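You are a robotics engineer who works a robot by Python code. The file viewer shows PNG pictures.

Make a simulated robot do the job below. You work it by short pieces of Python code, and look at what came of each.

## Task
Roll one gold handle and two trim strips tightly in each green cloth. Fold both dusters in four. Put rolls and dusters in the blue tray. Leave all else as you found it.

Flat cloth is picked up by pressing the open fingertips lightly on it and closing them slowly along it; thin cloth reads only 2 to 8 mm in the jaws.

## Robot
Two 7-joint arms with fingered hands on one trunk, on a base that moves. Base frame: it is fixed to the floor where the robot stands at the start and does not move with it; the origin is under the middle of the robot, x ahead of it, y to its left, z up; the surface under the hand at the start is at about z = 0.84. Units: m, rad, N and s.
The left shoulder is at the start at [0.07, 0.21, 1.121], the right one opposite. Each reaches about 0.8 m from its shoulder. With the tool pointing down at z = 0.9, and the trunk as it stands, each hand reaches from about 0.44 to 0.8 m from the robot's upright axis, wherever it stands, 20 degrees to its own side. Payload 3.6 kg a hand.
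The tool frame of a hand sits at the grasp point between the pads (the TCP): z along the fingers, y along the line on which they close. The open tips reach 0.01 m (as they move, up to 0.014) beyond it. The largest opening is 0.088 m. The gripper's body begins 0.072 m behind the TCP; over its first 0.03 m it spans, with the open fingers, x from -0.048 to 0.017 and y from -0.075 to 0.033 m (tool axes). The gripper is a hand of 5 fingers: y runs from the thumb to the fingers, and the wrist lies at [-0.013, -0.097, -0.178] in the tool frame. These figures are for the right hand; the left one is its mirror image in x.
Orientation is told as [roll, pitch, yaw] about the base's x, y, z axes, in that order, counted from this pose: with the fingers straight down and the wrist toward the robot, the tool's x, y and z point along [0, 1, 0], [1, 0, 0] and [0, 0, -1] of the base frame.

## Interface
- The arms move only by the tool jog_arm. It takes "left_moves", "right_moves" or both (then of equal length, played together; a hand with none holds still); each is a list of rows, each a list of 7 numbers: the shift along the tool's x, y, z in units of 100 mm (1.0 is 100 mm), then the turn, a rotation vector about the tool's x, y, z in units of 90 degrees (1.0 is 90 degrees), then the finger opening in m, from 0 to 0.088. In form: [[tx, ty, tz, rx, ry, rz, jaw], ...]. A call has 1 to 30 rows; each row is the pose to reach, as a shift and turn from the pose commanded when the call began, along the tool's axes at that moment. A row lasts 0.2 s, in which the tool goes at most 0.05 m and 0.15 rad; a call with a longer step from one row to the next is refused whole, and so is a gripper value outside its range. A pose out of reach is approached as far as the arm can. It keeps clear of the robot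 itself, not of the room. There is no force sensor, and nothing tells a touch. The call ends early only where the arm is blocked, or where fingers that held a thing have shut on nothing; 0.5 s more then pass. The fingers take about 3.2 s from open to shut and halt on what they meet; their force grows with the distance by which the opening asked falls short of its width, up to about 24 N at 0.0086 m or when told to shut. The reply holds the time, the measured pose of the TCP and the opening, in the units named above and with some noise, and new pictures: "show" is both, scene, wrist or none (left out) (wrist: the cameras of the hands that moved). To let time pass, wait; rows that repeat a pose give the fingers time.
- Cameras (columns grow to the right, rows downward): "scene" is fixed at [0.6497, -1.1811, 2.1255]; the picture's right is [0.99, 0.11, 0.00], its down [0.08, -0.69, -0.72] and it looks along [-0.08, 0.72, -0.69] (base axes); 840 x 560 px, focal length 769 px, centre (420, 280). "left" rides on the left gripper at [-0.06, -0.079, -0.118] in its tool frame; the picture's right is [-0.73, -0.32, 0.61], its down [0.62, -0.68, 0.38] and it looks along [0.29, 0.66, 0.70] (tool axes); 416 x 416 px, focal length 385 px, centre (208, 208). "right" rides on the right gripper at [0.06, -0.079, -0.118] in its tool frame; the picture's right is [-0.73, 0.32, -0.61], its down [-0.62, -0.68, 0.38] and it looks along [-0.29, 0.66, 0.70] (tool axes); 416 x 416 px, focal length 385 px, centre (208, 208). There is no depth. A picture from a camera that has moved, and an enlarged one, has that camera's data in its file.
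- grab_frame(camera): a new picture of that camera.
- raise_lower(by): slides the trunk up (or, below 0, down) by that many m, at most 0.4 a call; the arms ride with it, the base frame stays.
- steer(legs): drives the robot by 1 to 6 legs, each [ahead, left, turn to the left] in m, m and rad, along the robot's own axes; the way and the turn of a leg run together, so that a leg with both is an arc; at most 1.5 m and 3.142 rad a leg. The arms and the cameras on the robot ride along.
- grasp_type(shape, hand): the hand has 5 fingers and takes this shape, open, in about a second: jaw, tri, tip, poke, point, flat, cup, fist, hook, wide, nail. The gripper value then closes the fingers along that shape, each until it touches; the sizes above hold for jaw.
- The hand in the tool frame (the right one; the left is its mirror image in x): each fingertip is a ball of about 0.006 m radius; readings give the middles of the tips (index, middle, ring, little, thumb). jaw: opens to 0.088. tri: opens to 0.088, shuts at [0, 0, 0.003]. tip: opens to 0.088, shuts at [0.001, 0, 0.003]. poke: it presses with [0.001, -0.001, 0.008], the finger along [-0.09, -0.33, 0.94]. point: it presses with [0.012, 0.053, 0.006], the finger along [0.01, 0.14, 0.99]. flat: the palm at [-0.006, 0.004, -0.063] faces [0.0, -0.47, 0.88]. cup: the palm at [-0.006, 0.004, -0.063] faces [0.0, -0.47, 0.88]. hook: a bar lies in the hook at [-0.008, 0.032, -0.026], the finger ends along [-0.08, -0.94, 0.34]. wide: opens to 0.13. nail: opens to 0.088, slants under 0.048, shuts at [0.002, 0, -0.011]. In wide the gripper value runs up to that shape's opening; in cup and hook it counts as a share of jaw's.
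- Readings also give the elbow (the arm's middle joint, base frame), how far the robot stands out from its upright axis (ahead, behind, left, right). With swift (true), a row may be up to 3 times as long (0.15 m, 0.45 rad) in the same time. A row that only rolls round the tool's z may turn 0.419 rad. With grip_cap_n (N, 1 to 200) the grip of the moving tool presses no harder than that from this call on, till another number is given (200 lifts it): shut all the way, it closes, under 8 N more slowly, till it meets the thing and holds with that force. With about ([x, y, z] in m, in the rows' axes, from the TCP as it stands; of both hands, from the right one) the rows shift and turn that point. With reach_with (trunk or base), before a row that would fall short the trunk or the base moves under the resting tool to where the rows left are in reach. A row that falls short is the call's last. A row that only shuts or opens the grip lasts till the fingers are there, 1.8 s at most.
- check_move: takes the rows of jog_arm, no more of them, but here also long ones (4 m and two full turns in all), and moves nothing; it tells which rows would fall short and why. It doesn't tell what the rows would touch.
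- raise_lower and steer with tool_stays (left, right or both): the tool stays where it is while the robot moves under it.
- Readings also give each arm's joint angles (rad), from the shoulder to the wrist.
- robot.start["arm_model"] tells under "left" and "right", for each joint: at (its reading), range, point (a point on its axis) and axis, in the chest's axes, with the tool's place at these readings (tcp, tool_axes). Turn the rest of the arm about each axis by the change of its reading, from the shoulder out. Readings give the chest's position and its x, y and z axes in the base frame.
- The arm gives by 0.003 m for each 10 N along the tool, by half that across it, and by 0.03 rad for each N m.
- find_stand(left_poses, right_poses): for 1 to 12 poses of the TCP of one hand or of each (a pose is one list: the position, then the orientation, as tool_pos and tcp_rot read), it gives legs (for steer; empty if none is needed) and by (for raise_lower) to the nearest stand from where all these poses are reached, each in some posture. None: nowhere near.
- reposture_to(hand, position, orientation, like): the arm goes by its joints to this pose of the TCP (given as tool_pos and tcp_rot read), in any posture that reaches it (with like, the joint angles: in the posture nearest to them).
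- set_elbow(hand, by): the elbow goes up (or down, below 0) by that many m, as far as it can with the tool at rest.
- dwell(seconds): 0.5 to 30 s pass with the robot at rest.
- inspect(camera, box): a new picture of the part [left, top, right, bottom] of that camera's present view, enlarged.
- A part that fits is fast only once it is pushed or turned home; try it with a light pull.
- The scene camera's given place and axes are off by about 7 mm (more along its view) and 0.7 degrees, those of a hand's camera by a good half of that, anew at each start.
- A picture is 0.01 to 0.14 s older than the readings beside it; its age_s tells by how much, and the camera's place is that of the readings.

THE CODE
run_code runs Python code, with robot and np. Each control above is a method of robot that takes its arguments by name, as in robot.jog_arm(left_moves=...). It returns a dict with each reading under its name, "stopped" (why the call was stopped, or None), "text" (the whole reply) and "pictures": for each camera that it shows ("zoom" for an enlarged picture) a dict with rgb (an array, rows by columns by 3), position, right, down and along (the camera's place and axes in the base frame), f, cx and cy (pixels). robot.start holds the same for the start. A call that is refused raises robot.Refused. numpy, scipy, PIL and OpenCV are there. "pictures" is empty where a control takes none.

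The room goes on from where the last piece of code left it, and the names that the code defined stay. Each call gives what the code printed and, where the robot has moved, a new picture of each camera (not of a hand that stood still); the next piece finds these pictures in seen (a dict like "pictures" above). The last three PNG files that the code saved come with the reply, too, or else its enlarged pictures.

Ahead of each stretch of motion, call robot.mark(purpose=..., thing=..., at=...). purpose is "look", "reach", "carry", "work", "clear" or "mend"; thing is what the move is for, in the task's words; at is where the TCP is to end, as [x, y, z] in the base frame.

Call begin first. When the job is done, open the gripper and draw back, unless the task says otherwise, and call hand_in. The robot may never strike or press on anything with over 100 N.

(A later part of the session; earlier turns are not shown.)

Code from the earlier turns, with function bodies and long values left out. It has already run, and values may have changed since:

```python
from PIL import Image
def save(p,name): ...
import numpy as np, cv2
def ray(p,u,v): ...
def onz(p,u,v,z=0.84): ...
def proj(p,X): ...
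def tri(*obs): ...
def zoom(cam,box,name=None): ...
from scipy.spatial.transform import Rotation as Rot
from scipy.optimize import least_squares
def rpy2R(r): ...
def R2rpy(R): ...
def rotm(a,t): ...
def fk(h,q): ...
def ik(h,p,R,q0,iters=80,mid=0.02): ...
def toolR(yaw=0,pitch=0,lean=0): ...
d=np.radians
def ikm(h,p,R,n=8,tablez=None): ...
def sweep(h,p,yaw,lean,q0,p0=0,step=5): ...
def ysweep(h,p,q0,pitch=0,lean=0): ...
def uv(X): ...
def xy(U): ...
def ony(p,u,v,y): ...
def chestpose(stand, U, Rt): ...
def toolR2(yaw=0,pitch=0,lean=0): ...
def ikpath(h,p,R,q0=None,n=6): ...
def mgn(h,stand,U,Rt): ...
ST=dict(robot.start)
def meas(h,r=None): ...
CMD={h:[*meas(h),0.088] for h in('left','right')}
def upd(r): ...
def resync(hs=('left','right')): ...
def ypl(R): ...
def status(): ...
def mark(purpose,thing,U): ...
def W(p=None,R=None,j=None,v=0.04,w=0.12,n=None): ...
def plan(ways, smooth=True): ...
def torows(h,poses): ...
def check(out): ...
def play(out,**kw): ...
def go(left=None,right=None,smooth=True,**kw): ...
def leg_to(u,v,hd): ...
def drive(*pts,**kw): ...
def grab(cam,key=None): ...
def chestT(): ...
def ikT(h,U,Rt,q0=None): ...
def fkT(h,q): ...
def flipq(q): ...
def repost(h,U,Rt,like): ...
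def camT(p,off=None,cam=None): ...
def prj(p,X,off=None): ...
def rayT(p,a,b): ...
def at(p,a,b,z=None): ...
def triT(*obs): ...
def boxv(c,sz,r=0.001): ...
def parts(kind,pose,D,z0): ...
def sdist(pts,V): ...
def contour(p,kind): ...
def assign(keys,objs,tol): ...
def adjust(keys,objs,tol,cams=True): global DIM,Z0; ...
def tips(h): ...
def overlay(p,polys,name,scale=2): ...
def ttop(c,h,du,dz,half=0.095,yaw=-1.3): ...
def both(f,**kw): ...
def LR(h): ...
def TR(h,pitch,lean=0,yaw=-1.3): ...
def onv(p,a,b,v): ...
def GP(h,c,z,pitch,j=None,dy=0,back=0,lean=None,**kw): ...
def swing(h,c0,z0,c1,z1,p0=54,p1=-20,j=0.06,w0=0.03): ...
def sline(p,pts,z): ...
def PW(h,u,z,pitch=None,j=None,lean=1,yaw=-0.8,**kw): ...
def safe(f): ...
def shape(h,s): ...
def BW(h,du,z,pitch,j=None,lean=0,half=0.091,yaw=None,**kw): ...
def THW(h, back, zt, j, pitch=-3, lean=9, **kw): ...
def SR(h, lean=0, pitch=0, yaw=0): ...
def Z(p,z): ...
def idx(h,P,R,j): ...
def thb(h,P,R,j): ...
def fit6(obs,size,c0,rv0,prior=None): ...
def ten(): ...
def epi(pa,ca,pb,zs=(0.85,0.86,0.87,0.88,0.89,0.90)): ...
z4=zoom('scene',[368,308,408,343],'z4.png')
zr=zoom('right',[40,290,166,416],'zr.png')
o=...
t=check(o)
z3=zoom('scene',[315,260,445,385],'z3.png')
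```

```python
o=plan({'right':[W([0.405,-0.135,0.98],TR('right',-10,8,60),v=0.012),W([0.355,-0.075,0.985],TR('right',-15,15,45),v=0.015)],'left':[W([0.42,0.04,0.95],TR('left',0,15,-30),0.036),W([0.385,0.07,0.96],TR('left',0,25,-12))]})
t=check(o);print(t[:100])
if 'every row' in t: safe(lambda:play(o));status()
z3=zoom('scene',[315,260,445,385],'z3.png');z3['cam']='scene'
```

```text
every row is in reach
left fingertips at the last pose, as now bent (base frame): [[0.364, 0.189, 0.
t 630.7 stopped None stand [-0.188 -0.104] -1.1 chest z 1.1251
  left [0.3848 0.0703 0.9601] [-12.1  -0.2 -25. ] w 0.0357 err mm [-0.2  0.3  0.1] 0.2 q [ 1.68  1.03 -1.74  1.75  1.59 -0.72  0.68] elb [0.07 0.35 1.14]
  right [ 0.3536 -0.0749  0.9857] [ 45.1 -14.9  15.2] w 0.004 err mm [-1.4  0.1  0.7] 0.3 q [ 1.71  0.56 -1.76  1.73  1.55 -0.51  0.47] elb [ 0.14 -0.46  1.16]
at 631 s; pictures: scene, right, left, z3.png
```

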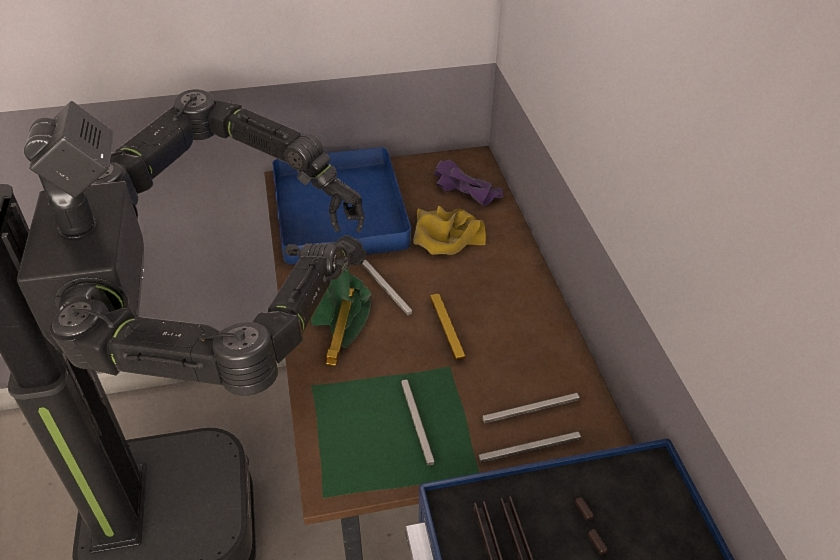

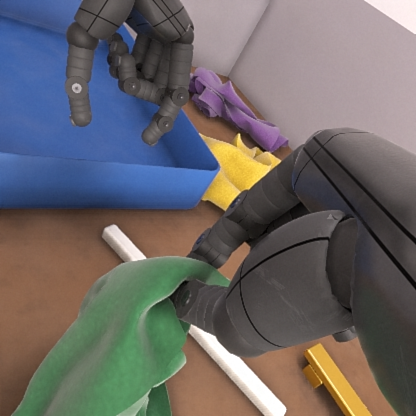

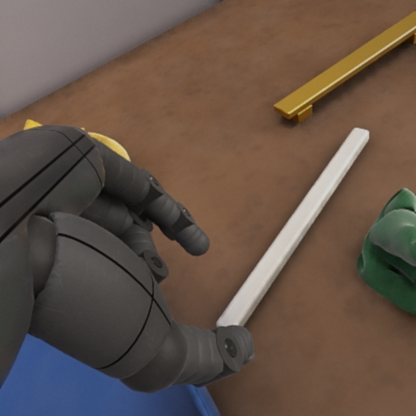

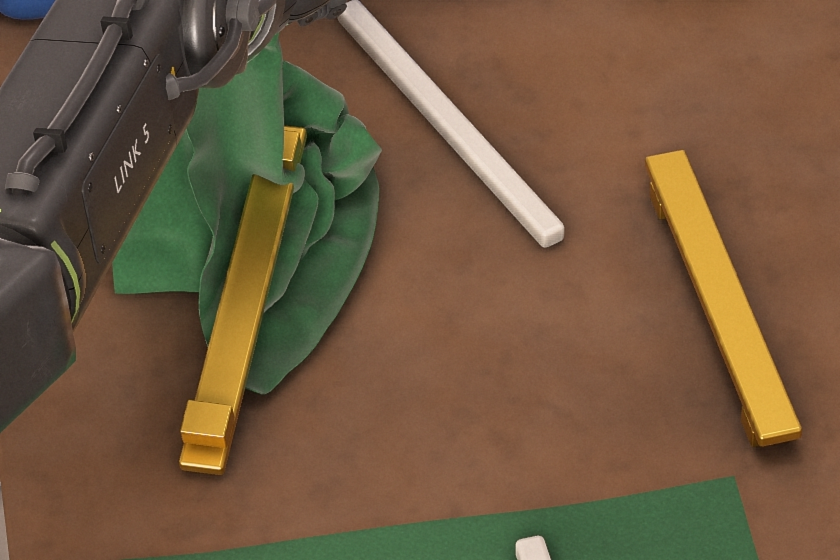

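```python
lp=grab('left')
for c in[(381,152),(345,95),(290,65),(340,140),(310,100)]: print(c,[(h,at(z3,*c,h)[:2].round(3).tolist(),prj(lp,at(z3,*c,h))[0].round().tolist()) for h in(0.845,0.86,0.875)])
ne=at(z3,202,465,0.845);print('near end',ne,[(h,at(z3,295,128,h).round(3),np.linalg.norm(at(z3,295,128,h)-ne).round(3)) for h in(0.86,0.875,0.89,0.905)])
z4=zoom('scene',[325,255,385,315],'z4.png');z4['cam']='scene'
```

```text
(381, 152) [(0.845, [0.415, -0.041], [357.0, 241.0]), (0.86, [0.413, -0.056], [377.0, 219.0]), (0.875, [0.411, -0.071], [398.0, 195.0])]
(345, 95) [(0.845, [0.403, 0.006], [316.0, 290.0]), (0.86, [0.402, -0.009], [336.0, 268.0]), (0.875, [0.4, -0.025], [357.0, 244.0])]
(290, 65) [(0.845, [0.378, 0.036], [306.0, 347.0]), (0.86, [0.376, 0.02], [328.0, 325.0]), (0.875, [0.375, 0.004], [351.0, 300.0])]
(340, 140) [(0.845, [0.395, -0.027], [363.0, 271.0]), (0.86, [0.393, -0.042], [385.0, 248.0]), (0.875, [0.392, -0.057], [407.0, 223.0])]
(310, 100) [(0.845, [0.384, 0.006], [336.0, 312.0]), (0.86, [0.383, -0.009], [358.0, 289.0]), (0.875, [0.381, -0.024], [381.0, 264.0])]
near end [ 0.2925 -0.2344  0.845 ] [(0.86, array([ 0.372, -0.028,  0.86 ]), np.float64(0.221)), (0.875, array([ 0.37 , -0.044,  0.875]), np.float64(0.208)), (0.89, array([ 0.368, -0.059,  0.89 ]), np.float64(0.196)), (0.905, array([ 0.367, -0.074,  0.905]), np.float64(0.187))]
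at 632 s; pictures: z4.png
```

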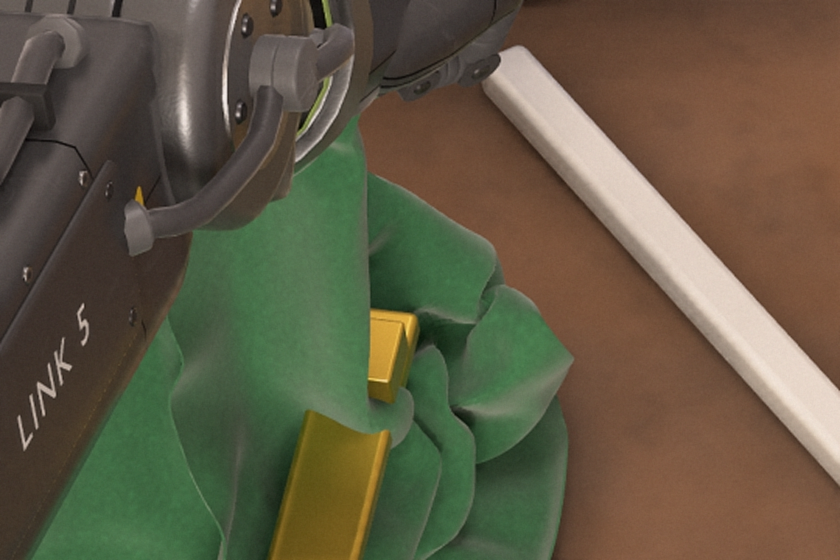

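```python
mark('mend','green cloth',[0.30,-0.02,0.885])
o=plan({'right':[W([0.33,-0.055,0.955],TR('right',-5,15,40),v=0.02),W([0.30,-0.025,0.885],TR('right',0,15,35),v=0.02),W(j=0.03,n=4),W([0.30,-0.07,0.94],None,0.05),W([0.32,-0.22,0.95],TR('right',0,20,0),0.06)],
        'left':[W([0.385,0.11,0.97]),W(),W(),W(),W([0.32,0.05,0.95],TR('left',0,10,0),0.06)]})
t=check(o);print(t[:100])
if 'every row' in t:
    safe(lambda:play(o));shape('left','jaw');shape('right','jaw');status()
z3=zoom('scene',[295,255,425,380],'z3.png');z3['cam']='scene'
```

```text
every row is in reach
left fingertips at the last pose, as now bent (base frame): [[0.31, 0.155, 0.9
left jaw 0.0865 [[-0.0046, 0.0499, 0.0018], [0.0084, 0.0461, 0.0038], [0.0226, 0.0431, 0.002], [0.0366, 0.0404, -0.0123], [0.0, -0.0501, 0.0012]]
right jaw 0.0794 [[0.0051, 0.0485, 0.0022], [-0.009, 0.0452, 0.0044], [-0.024, 0.0434, 0.0019], [-0.0358, 0.0405, -0.0134], [0.0005, -0.0503, 0.0009]]
t 639.3 stopped None stand [-0.188 -0.104] -1.1 chest z 1.1253
  left [0.3197 0.0487 0.9497] [  0.   -0.4 -10.1] w 0.088 err mm [-0.3 -1.3 -0.3] 0.4 q [ 1.78  1.   -1.83  2.15  1.02 -1.08  1.4 ] elb [0.07 0.34 1.16]
  right [ 0.3184 -0.2201  0.9509] [-0.1  0.  19.8] w 0.0794 err mm [-1.6 -0.1  0.9] 0.2 q [ 1.81  0.9  -1.88  2.11  1.03 -0.91  1.54] elb [ 0.08 -0.54  1.17]
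at 639 s; pictures: scene, right, left, z3.png
```

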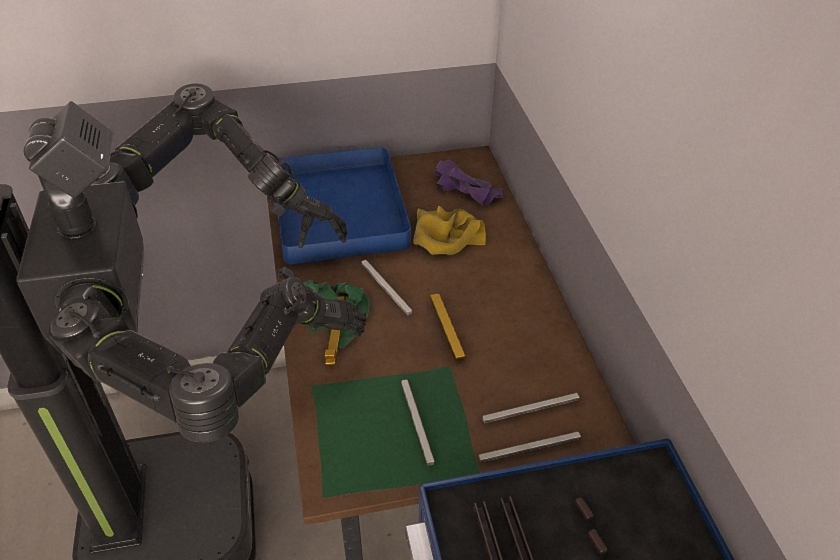

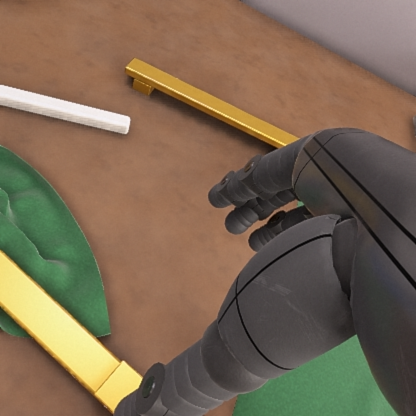

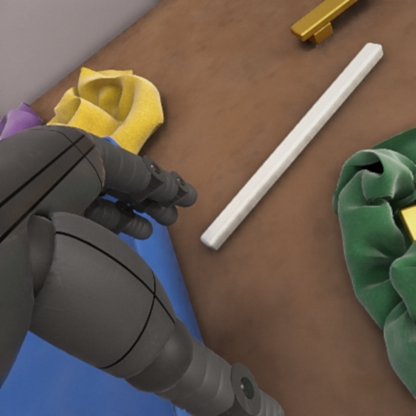

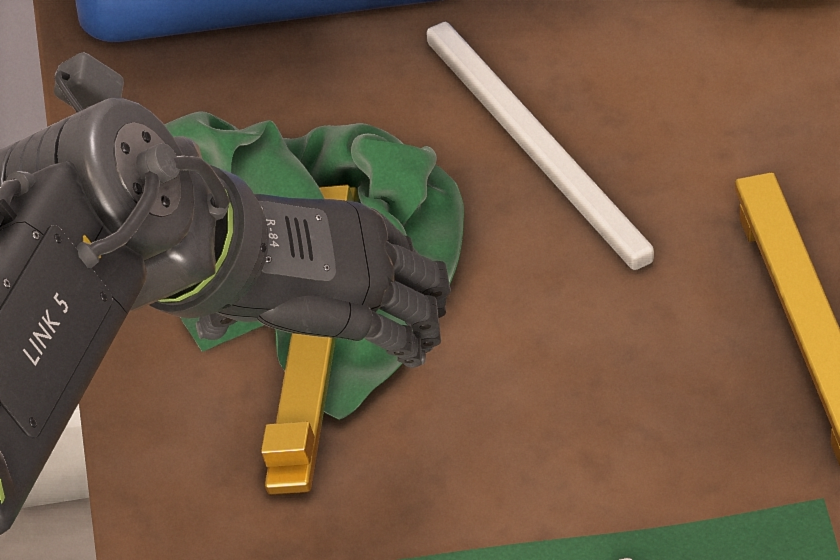

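```python
print([at(z3,*c,0.87).round(3) for c in[(200,115),(270,125),(170,125),(250,160)]],at(z3,335,188,0.865))
RL=TR('left',-2,6,25);P=np.array([0.290,-0.022,0.8515]);mark('mend','green cloth',P)
o=plan({'left':[W(P+[0,0.01,0.05],RL,0.08),W(P,None,0.08,v=0.015),W(j=0.0,n=1),W(n=8)],'right':[W([0.31,-0.25,0.94],None,0.05),W(),W(),W()]},smooth=False)
t=check(o);print(t[:100])
if 'every row' in t and safe(lambda:play(o,grip_cap_n=200)):
    status();print(ST['left_fingertips']);save(grab('left'),'l0.png')
    safe(lambda:go(left=[W([0.315,-0.05,0.91],TR('left',-5,15,10),v=0.015),W([0.33,-0.06,0.945],TR('left',-10,25,0),v=0.015)]));status()
z3=zoom('scene',[295,255,425,380],'z3.png');z3['cam']='scene'
```

```text
[array([0.279, 0.009, 0.87 ]), array([ 0.314, -0.007,  0.87 ]), array([0.263, 0.005, 0.87 ]), array([ 0.301, -0.03 ,  0.87 ])] [ 0.3415 -0.0555  0.865 ]
every row is in reach
left fingertips at the last pose, as now bent (base frame): [[0.322, 0.101, 0.
t 648.5 stopped None stand [-0.188 -0.104] -1.1 chest z 1.1251
  left [ 0.2903 -0.0229  0.851 ] [24.8 -2.  -5.9] w 0.0124 err mm [ 0.3 -0.9 -0.5] 0.2 q [ 1.87  0.42 -2.25  2.11  0.87 -1.31  2.4 ] elb [0.17 0.2  1.19]
  right [ 0.3087 -0.2506  0.9406] [-0.1  0.  19.9] w 0.0502 err mm [-1.3 -0.6  0.6] 0.2 q [ 1.8   1.   -1.91  2.15  1.02 -0.87  1.48] elb [ 0.05 -0.56  1.16]
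[[-0.005, 0.0297, 0.006], [0.0083, -0.0079, -0.0001], [0.0234, 0.0141, -0.0002], [0.0358, 0.034, -0.0104], [-0.0051, 0.0179, -0.0075]]
t 650.8 stopped None stand [-0.188 -0.104] -1.1 chest z 1.1253
  left [ 0.3301 -0.0601  0.9445] [  0.1 -10.2 -24.9] w 0.0124 err mm [ 0.1 -0.1 -0.5] 0.3 q [ 1.98  0.69 -2.2   2.16  0.56 -0.81  2.17] elb [0.12 0.28 1.21]
  right [ 0.3091 -0.2496  0.9409] [-0.1  0.  19.9] w 0.0502 err mm [-0.9  0.4  0.9] 0.2 q [ 1.8   1.   -1.91  2.15  1.02 -0.87  1.48] elb [ 0.05 -0.56  1.16]
at 651 s; pictures: scene, right, left, l0.png, z3.png
```

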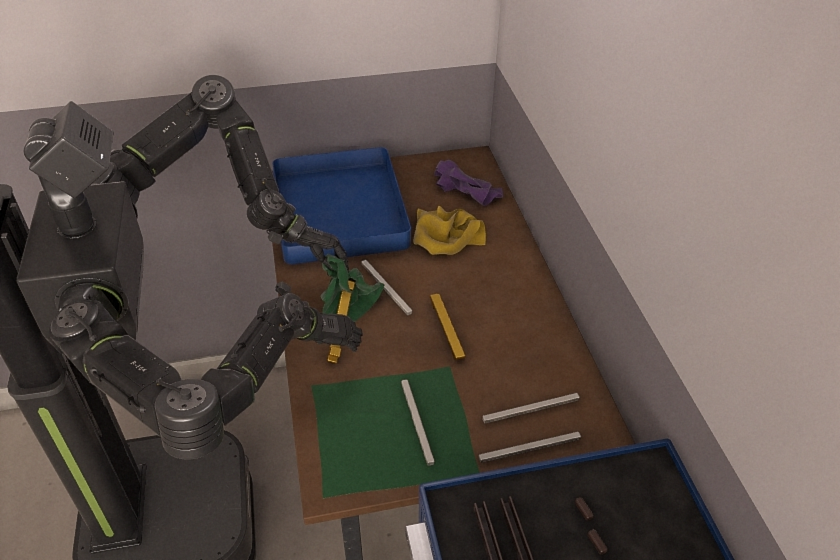

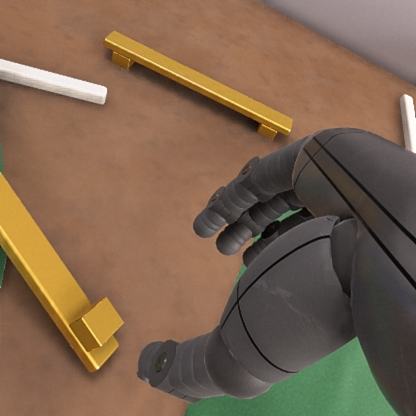

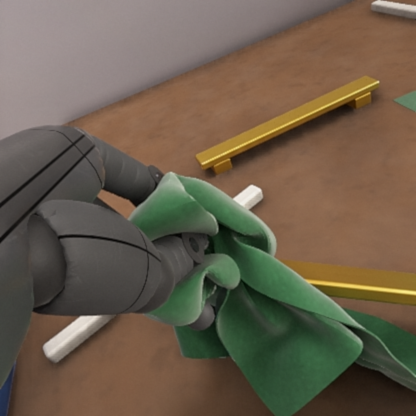

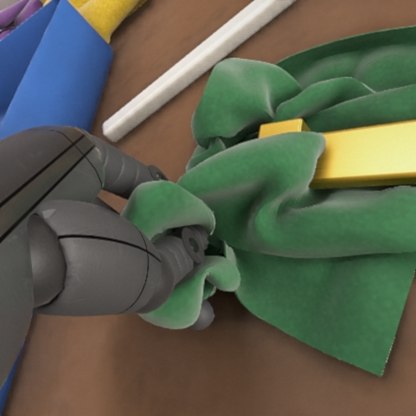

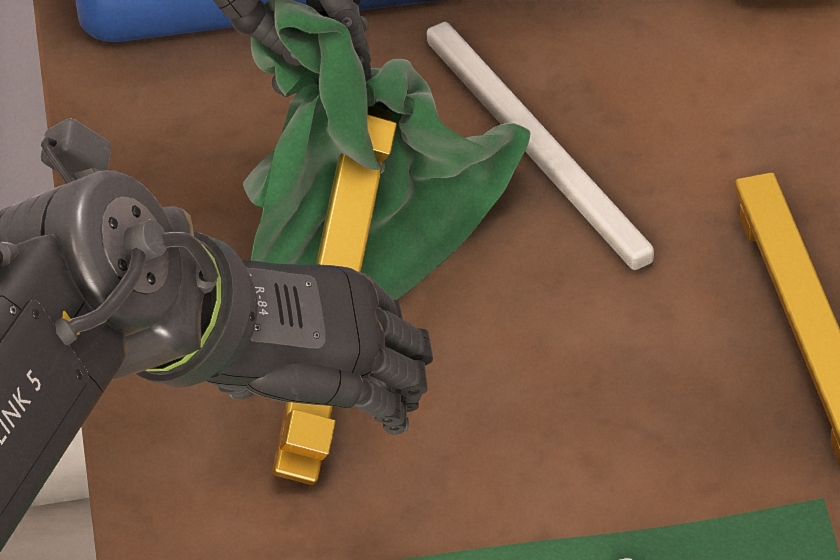

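```python
rp=grab('right');lp=grab('left')
A=triT((rp,107,297),(z3,334,418));B=triT((rp,124,320),(z3,330,448));C=triT((rp,102,344),(z3,286,441));D=triT((rp,84,318),(z3,288,411));print(A,B,C,D,sep='\n')
def line3(pa,a1,a2,pb,pts):
    o1,d1=rayT(pa,*a1);o2,d2=rayT(pa,*a2);n=np.cross(d1,d2);out=[]
    for c in pts:
        o,dd=rayT(pb,*c);out.append((o+dd*(n@(o1-o))/(n@dd)).round(4))
    return out
print('front edge',line3(rp,(1,175),(92,305),z3,[(378,172),(360,268),(333,408)]))
print('front edge L',line3(lp,(280,262),(415,271),z3,[(378,172),(360,268)]))
print('rear edge',line3(rp,(1,238),(70,328),z3,[(342,158),(319,265),(288,404)]))
```

```text
(array([ 0.3178, -0.2166,  0.8703]), [0.0002, 0.0002])
(array([ 0.3133, -0.2304,  0.8645]), [0.0, 0.0])
(array([ 0.2937, -0.2268,  0.8714]), [0.0009, 0.0009])
(array([ 0.2977, -0.2136,  0.8785]), [0.0019, 0.0019])
front edge [array([ 0.361 , -0.0918,  0.9079]), array([ 0.3436, -0.1373,  0.8883]), array([ 0.3186, -0.2022,  0.861 ])]
front edge L [array([ 0.3611, -0.0902,  0.9064]), array([ 0.3436, -0.138 ,  0.889 ])]
rear edge [array([ 0.3447, -0.0773,  0.9074]), array([ 0.3238, -0.1333,  0.8908]), array([ 0.297 , -0.2038,  0.8711])]
at 652 s; pictures: none, as the robot has not moved
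```

```python
ax=np.array([0.333,0.871,0.361]);ax/=np.linalg.norm(ax)
yh=np.cross(ax,[0,0,1]);yh/=np.linalg.norm(yh);zh=np.cross(ax,yh)
def HR(th): 
    y=yh*np.cos(d(th))+zh*np.sin(d(th));return np.c_[ax,y,np.cross(ax,y)]
Cb=np.array([0.3305,-0.143,0.882]);Xc=np.array([0.352,-0.085,0.905])
print(ypl(HR(12)),ypl(HR(58)))
def GB(th,back=0): return Cb-HR(th)[:,2]*(0.002+back)
mark('mend','gold handle',GB(12))
o=plan({'left':[W(None,TR('left',-10,42,-10)),W(),W(),W()],'right':[W(GB(12,0.035)+[-0.005,-0.012,0],HR(12),0.042),W(GB(12),None,0.042,v=0.012),W(j=0.0,n=1),W(n=2)]},smooth=False)
t=check(o);print(t[:100])
print(check(plan({'right':[W(GB(12),HR(12)),W(GB(58),HR(58))]}))[:200])
if 'every row' in t: safe(lambda:play(o,grip_cap_n=200));status();print(ST['right_fingertips'])
z3=zoom('scene',[295,255,425,380],'z3.png');z3['cam']='scene'
```

```text
[-16.5  11.2  21.6] [ 9.1 52.3 36.2]
every row is in reach
left fingertips at the last pose, as now bent (base frame): [[0.363, 0.045, 0.
every row is in reach
right fingertips at the last pose, as now bent (base frame): [[0.374, -0.017, 0.86], [0.373, -0.031, 0.854], [0.376, -0.044, 0.85], [0.385, -0.058, 0.85], [0.339, -0.04, 0.907]]
t 656.9 stopped None stand [-0.188 -0.104] -1.1 chest z 1.1247
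  left [ 0.3302 -0.0611  0.9452] [ -9.8  -9.9 -42. ] w 0.0124 err mm [ 0.2 -1.1  0.2] 0.2 q [ 1.82  0.88 -2.12  2.06  0.4  -0.32  2.14] elb [0.1  0.32 1.16]
  right [ 0.33   -0.1439  0.8843] [-16.3  11.2  21.6] w 0.0012 err mm [-0.7 -0.1  0.5] 0.2 q [ 1.66  0.57 -1.88  1.91  1.   -1.05  1.98] elb [ 0.14 -0.46  1.14]
[[0.0044, 0.0036, 0.0028], [-0.009, -0.0002, 0.0003], [-0.0231, 0.003, -0.0011], [-0.0356, 0.0037, -0.0116], [0.0006, -0.001, -0.0014]]
at 657 s; pictures: scene, right, left, z3.png
```

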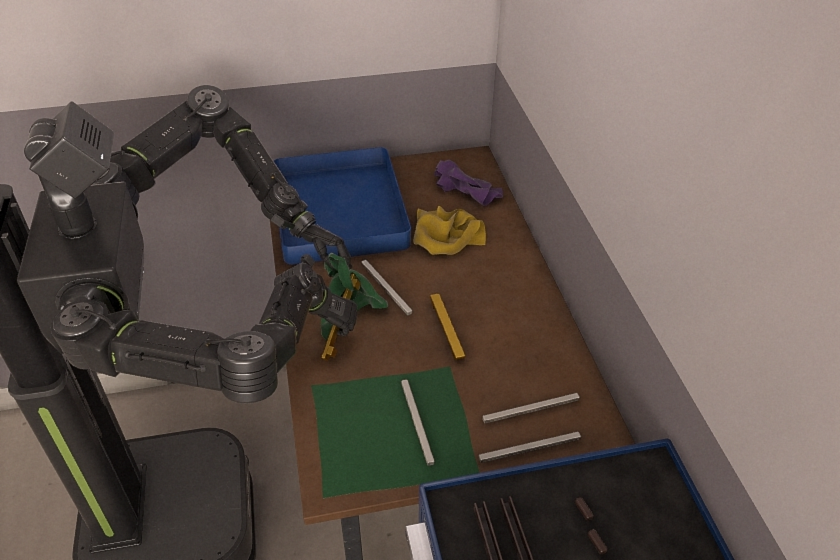

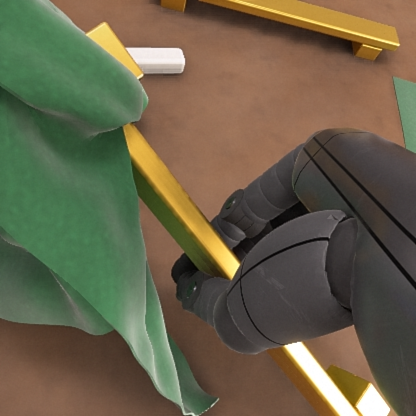

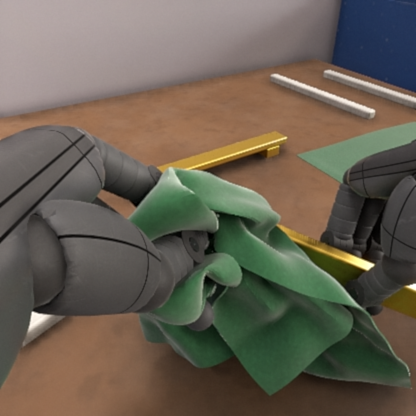

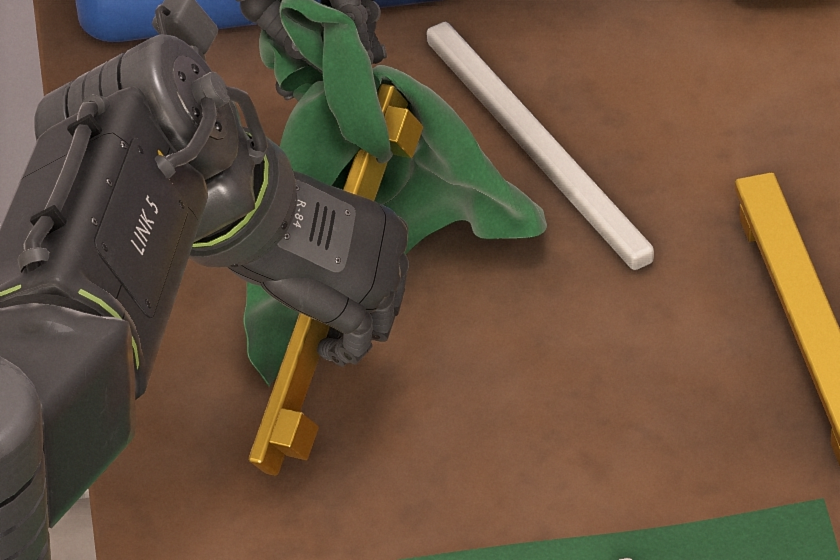

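```python
safe(lambda:go(right=[W(GB(2,0.004),HR(2),0.014,n=4),W(n=1)],smooth=False,grip_cap_n=14));status();print(ST['right_fingertips'])
z3=zoom('scene',[295,255,425,380],'z3.png');z3['cam']='scene'
```

```text
t 658.7 stopped None stand [-0.188 -0.104] -1.1 chest z 1.1247
  left [ 0.3301 -0.0609  0.945 ] [ -9.8  -9.9 -42. ] w 0.0121 err mm [ 0.1 -0.9  0. ] 0.2 q [ 1.82  0.88 -2.12  2.06  0.4  -0.32  2.14] elb [0.1  0.32 1.16]
  right [ 0.3288 -0.1455  0.8888] [-20.    1.7  21. ] w 0.0155 err mm [-1.1 -0.4  1.2] 0.3 q [ 1.66  0.55 -1.9   2.01  0.77 -1.19  2.17] elb [ 0.15 -0.46  1.14]
[[0.0047, 0.0122, 0.0026], [-0.0101, 0.0128, 0.0036], [-0.0232, 0.0146, -0.0003], [-0.0363, 0.0157, -0.0104], [0.0001, -0.0155, 0.003]]
at 659 s; pictures: scene, right, z3.png
```

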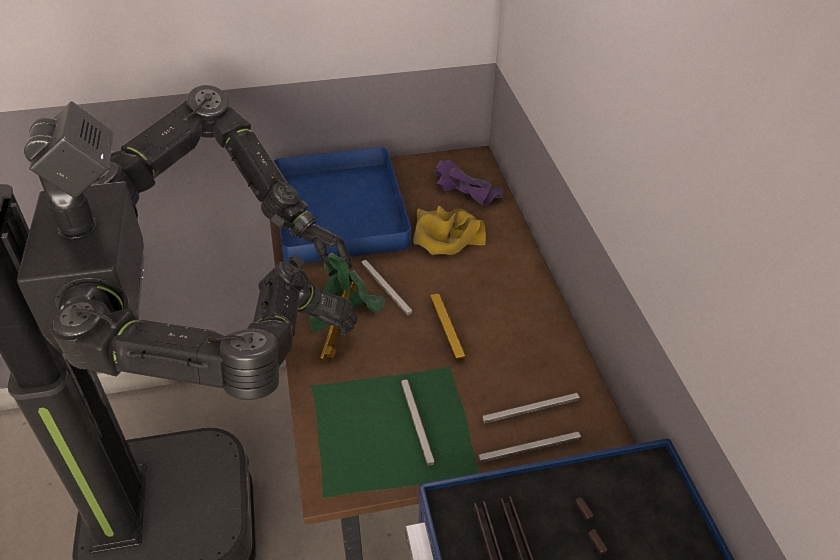

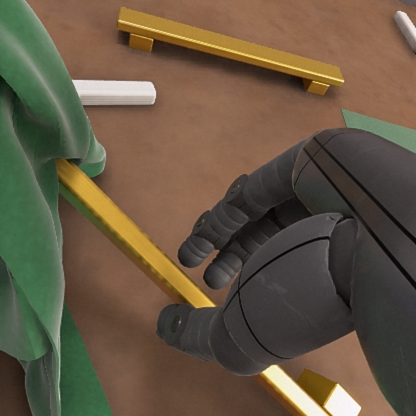

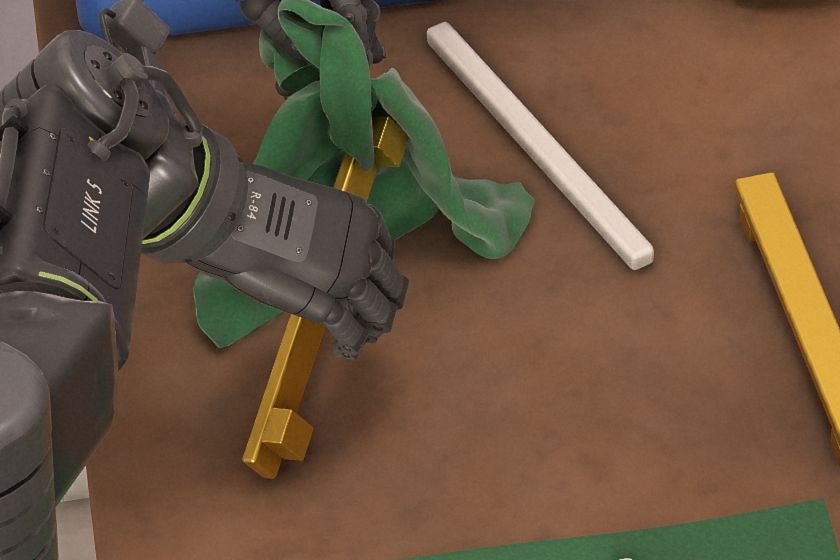

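```python
safe(lambda:go(right=[W(GB(8,0.002),HR(8),0.012,n=2),W(j=0.0,n=1),W(n=2)],smooth=False,grip_cap_n=20));print(ST['right_grip_width'],ST['right_fingertips']);save(grab('right'),'r0.png')
print(ten())
if ST['right_grip_width']>0.004:
    p0=CMD['left'][0].copy();e=np.array([-0.12,-0.2,0.97])
    for s_ in(0.02,0.035,0.05):
        ok=safe(lambda:go(left=[W(p0+e*s_,None,v=0.005)],right=[W()],smooth=False));print(s_,ten(),ST['left_grip_width'],ST['right_grip_width'])
        if not ok: break
z3=zoom('scene',[295,235,425,380],'z3.png');z3['cam']='scene'
```

```text
0.0093 [[0.0038, 0.0092, 0.0023], [-0.0099, 0.0092, 0.0022], [-0.0224, 0.0081, 0.0006], [-0.0344, 0.0067, -0.0104], [0.0, -0.0068, 0.0012]]
[array([ 0.1, -1. ,  0. ]), array([-1.2, -0.2,  1.1])]
0.02 [array([ 0.3, -0.9, -0.7]), array([-1.3, -0.2,  2.5])] 0.0121 0.009
0.035 [array([ 0.1, -2.1, -1.5]), array([-1.2, -0.5,  3.8])] 0.0115 0.009
0.05 [array([-0.3, -1.8, -1.4]), array([-1.1, -0.3,  4.4])] 0.0118 0.0087
at 665 s; pictures: scene, right, left, r0.png, z3.png
```

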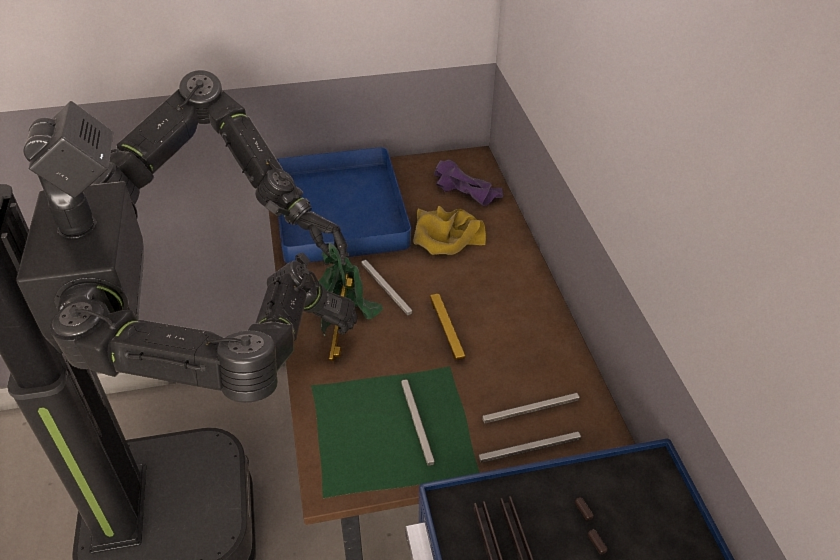

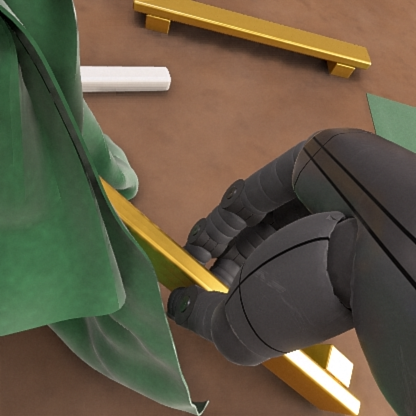

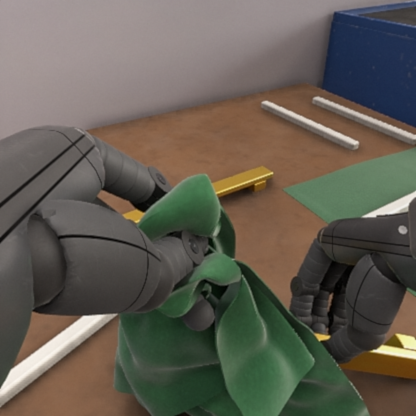

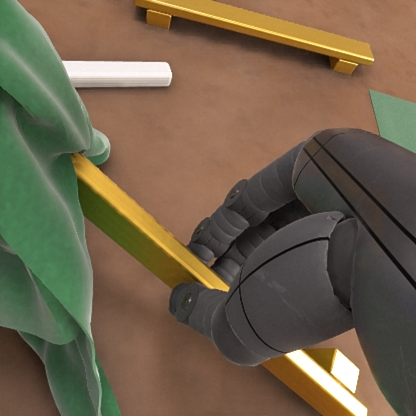

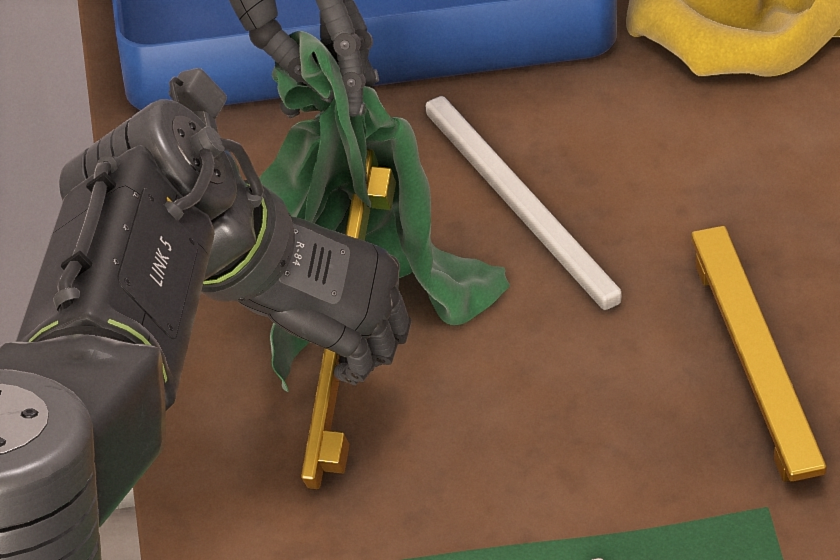

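```python
z4=zoom('scene',[325,255,370,300],'z4.png');z4['cam']='scene'
for s_ in(0.062,0.074):
    ok=safe(lambda:go(left=[W(p0+e*s_,None,v=0.004)],right=[W()],smooth=False));print(s_,ten(),ST['left_grip_width'],ST['right_grip_width'])
    if not ok: break
z3=zoom('scene',[295,235,425,380],'z3.png');z3['cam']='scene'
```

```text
0.062 [array([ 0.1, -1.8, -1.6]), array([-1.2, -0.4,  4.3])] 0.0115 0.0084
0.074 [array([ 0.3, -1.3, -2. ]), array([-0.9, -0.5,  5.8])] 0.0115 0.0077
at 669 s; pictures: scene, left, z4.png, z3.png
```

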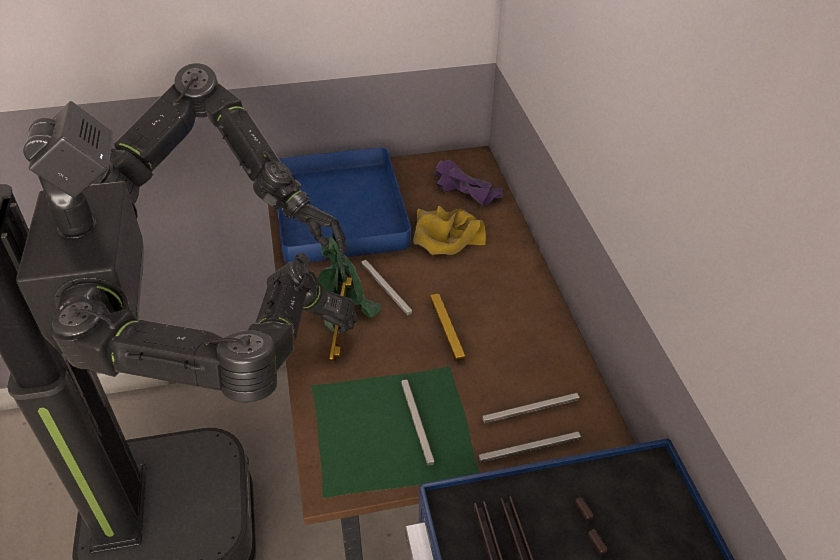

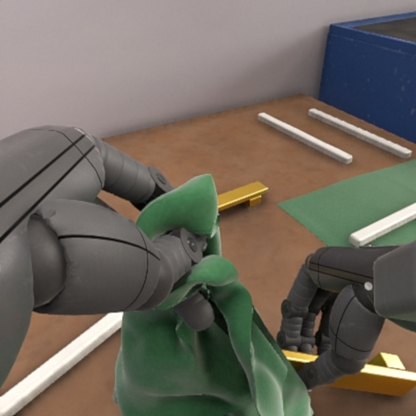

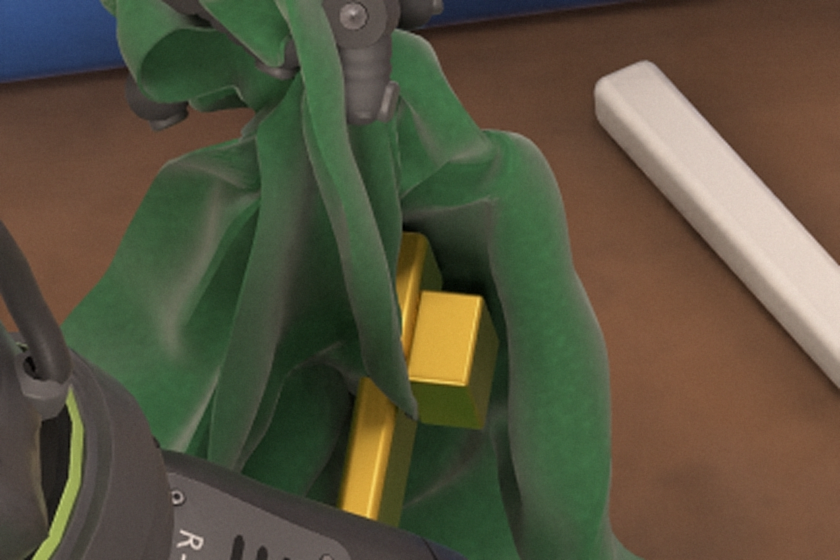

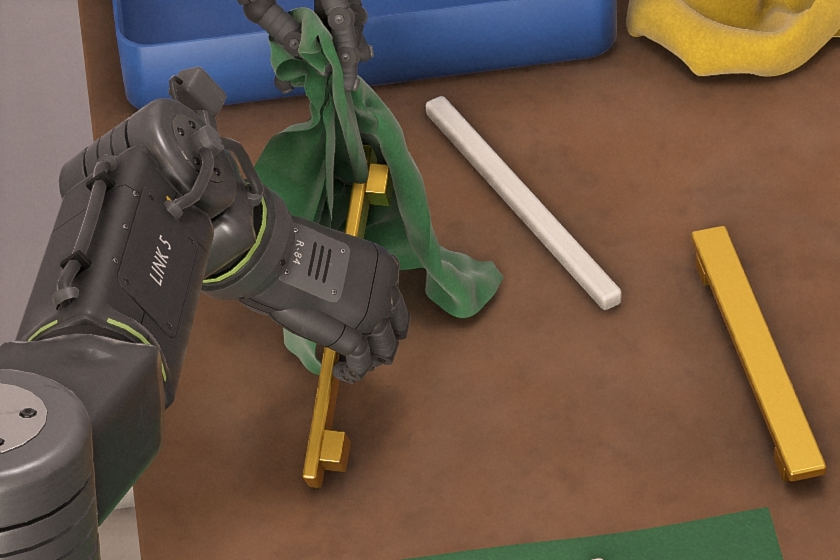

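```python
z4=zoom('scene',[325,255,370,300],'z4.png');z4['cam']='scene'
for s_ in(0.088,0.104):
    ok=safe(lambda:go(left=[W(p0+e*s_,None,v=0.004)],right=[W()],smooth=False));print(s_,ten(),ST['left_grip_width'],ST['right_grip_width'])
    if not ok: break
z3=zoom('scene',[305,235,395,335],'z3.png');z3['cam']='scene'
```

```text
0.088 [array([ 0.2, -1.2, -1.5]), array([-0.7, -1.1,  6.8])] 0.0115 0.0065
0.104 [array([-0.2, -1.4,  0.1]), array([-1.3, -0.4,  0.9])] 0.0115 0.0043
at 674 s; pictures: scene, right, left, z4.png, z3.png
```

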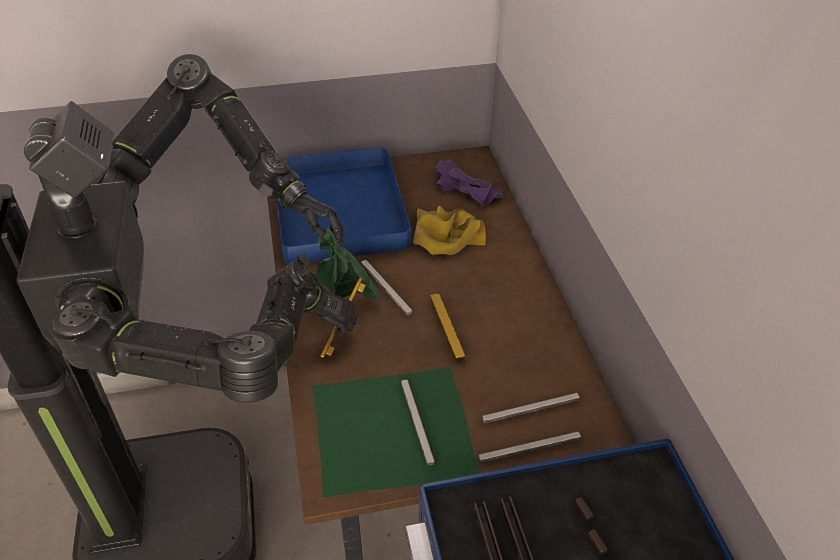

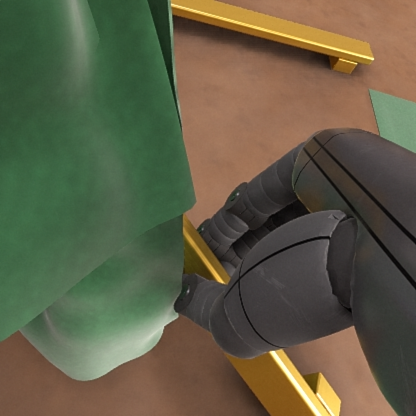

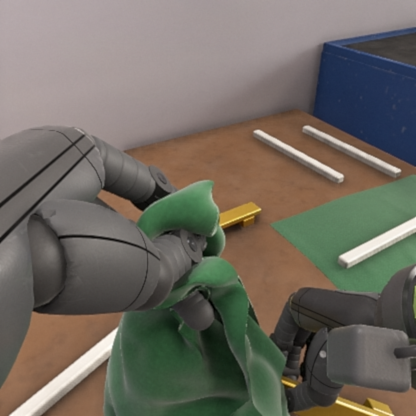

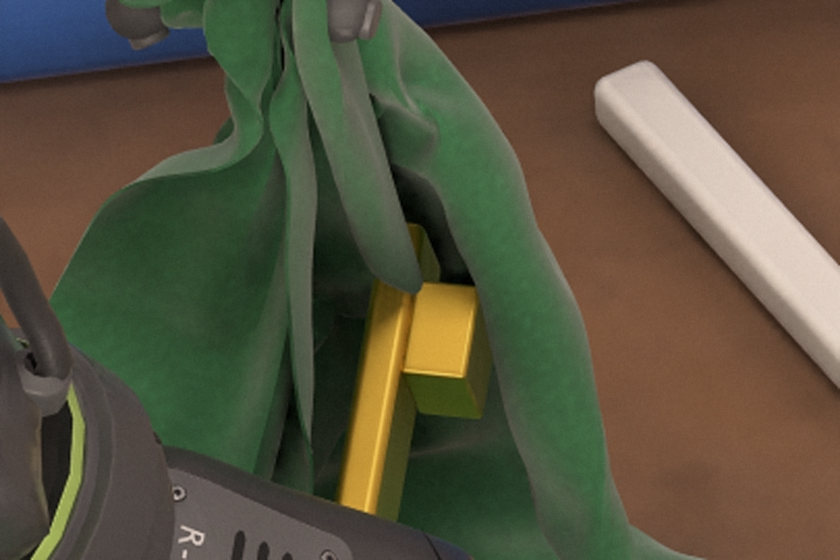

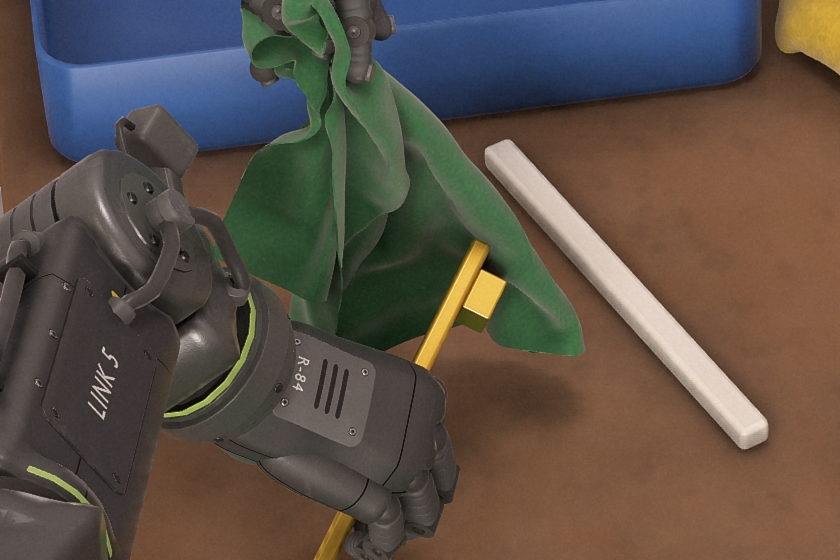

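```python
z3=zoom('scene',[305,270,385,365],'z3.png');z3['cam']='scene'
rp=grab('right');lp=grab('left')
Image.fromarray(cv2.resize(np.hstack([lp['rgb'],rp['rgb']]),None,fx=2,fy=2,interpolation=cv2.INTER_CUBIC)).save('lr.png')
print(ST['right_fingertips'],tips('right').round(4))
```

```text
[[0.0042, 0.0095, 0.0043], [-0.0089, 0.0082, 0.0036], [-0.0227, 0.0057, -0.0007], [-0.0366, 0.0056, -0.011], [0.0032, -0.0054, 0.0009]] [[ 0.3396 -0.1426  0.8829]
 [ 0.334  -0.1539  0.879 ]
 [ 0.327  -0.1668  0.8784]
 [ 0.3223 -0.1828  0.8829]
 [ 0.3252 -0.1402  0.8876]]
at 676 s; pictures: z3.png, lr.png
```

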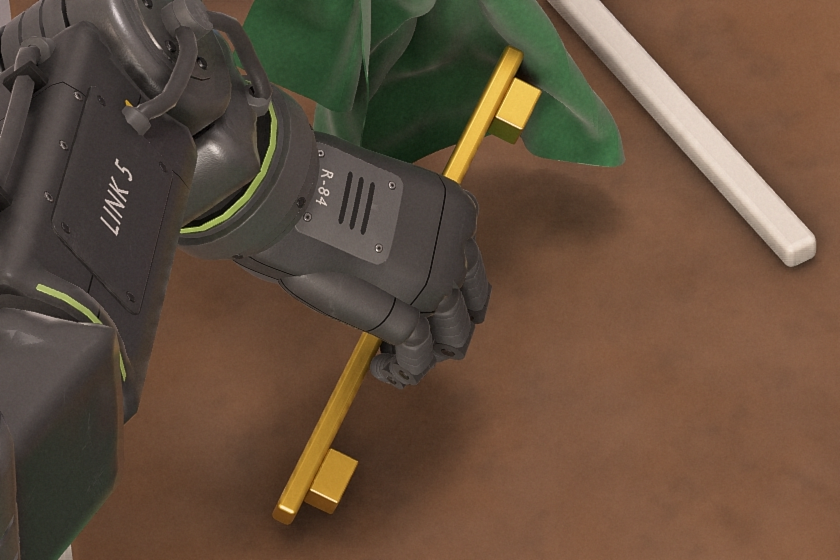

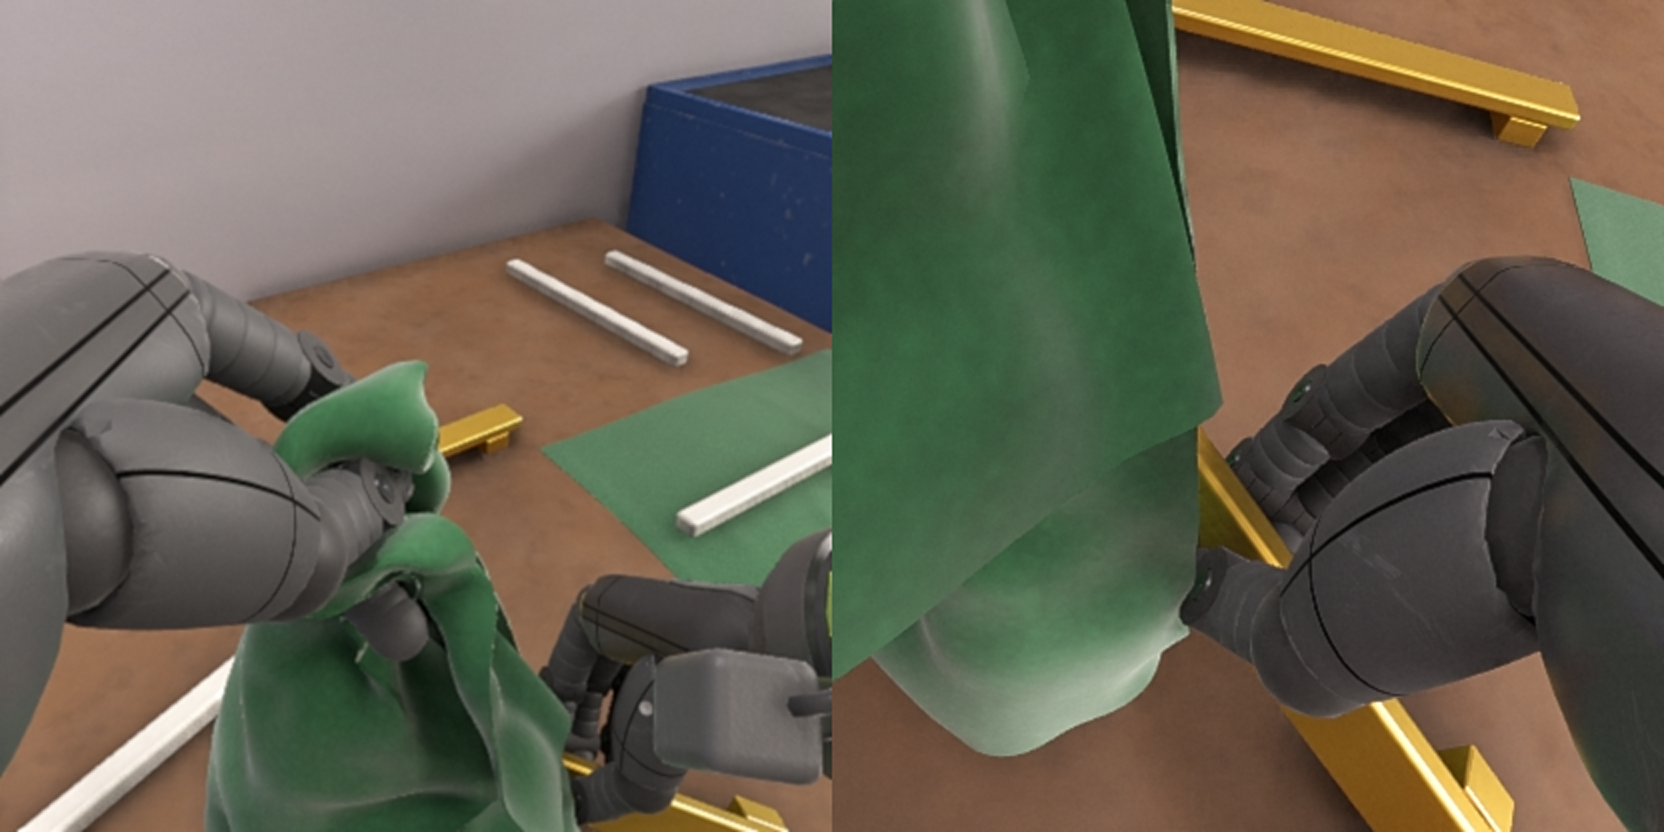

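```python
def fitH(obs,c0,R0):
    # handle frame: x along, y toward the feet, z across the width; origin mid-bar
    def res(x):
        R=Rot.from_rotvec(x[3:]).as_matrix()@R0
        return np.concatenate([(prj(p,x[:3]+R@np.array(m))[0]-q)*w for p,m,q,w in obs])
    s=least_squares(res,np.r_[c0,0,0,0],x_scale=[0.001]*3+[0.02]*3,loss='soft_l1');return s.x[:3],Rot.from_rotvec(s.x[3:]).as_matrix()@R0,s.fun.round(1)
fi,fo,fb,fs,fw=0.0716,0.0896,0.0043,0.0152,0.0095
obs=[(z3,(0.1,-0.004,0.0105),(508,47),.5),(z3,(0.1,0.004,0.0105),(521,52),.5),(z3,(fo,fb,fw),(515,79),.5),(z3,(fo,fs,fw),(541,89),.5),(z3,(fi,fs,fw),(522,127),.5),(z3,(fi,fb,fw),(496,117),.5),
     (z3,(-0.1,-0.004,0.0105),(274,515),.5),(z3,(-fi,fb,fw),(331,449),.5),(z3,(-fi,fs,fw),(357,460),.5),(z3,(-fo,fs,fw),(336,500),.5),(z3,(-fo,fb,fw),(310,489),.5),
     (rp,(-fi,fs,fw),(641/2,746/2),1),(rp,(-fi,fb,fw),(630/2,788/2),1),(rp,(-fo,fs,fw),(682/2,803/2),1)]
# left-handed ordering avoided: x toward far end, y toward feet, z = x cross y (points down), so flip z of the model
obs=[(p,(m[0],m[1],-m[2]),q,w) for p,m,q,w in obs]
c,Rh,r=fitH(obs,[0.335,-0.14,0.892],HR(0));print(c.round(4),Rh.round(3),r,sep='\n')
p,R=meas('right');print('in hand',(R.T@(c-p)).round(4),(R.T@Rh).round(2))
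```

```text
[ 0.333  -0.1436  0.8872]
[[ 0.566  0.824 -0.02 ]
 [ 0.737 -0.494  0.461]
 [ 0.37  -0.276 -0.887]]
[-0.5 -1.3  2.5  0.5  0.1 -0.9  0.  -0.1 -0.3  1.  -0.3  0.2  2.5 -5.
  0.9 -0.9  1.3 -0.3  1.3  1.1  0.9  0.5 -0.1  0.8 -0.8  0.7  0.9  2.2]
in hand [ 0.0027  0.003  -0.0001] [[ 0.96 -0.25  0.08]
 [ 0.26  0.96 -0.05]
 [-0.06  0.07  1.  ]]
at 676 s; pictures: none, as the robot has not moved
```

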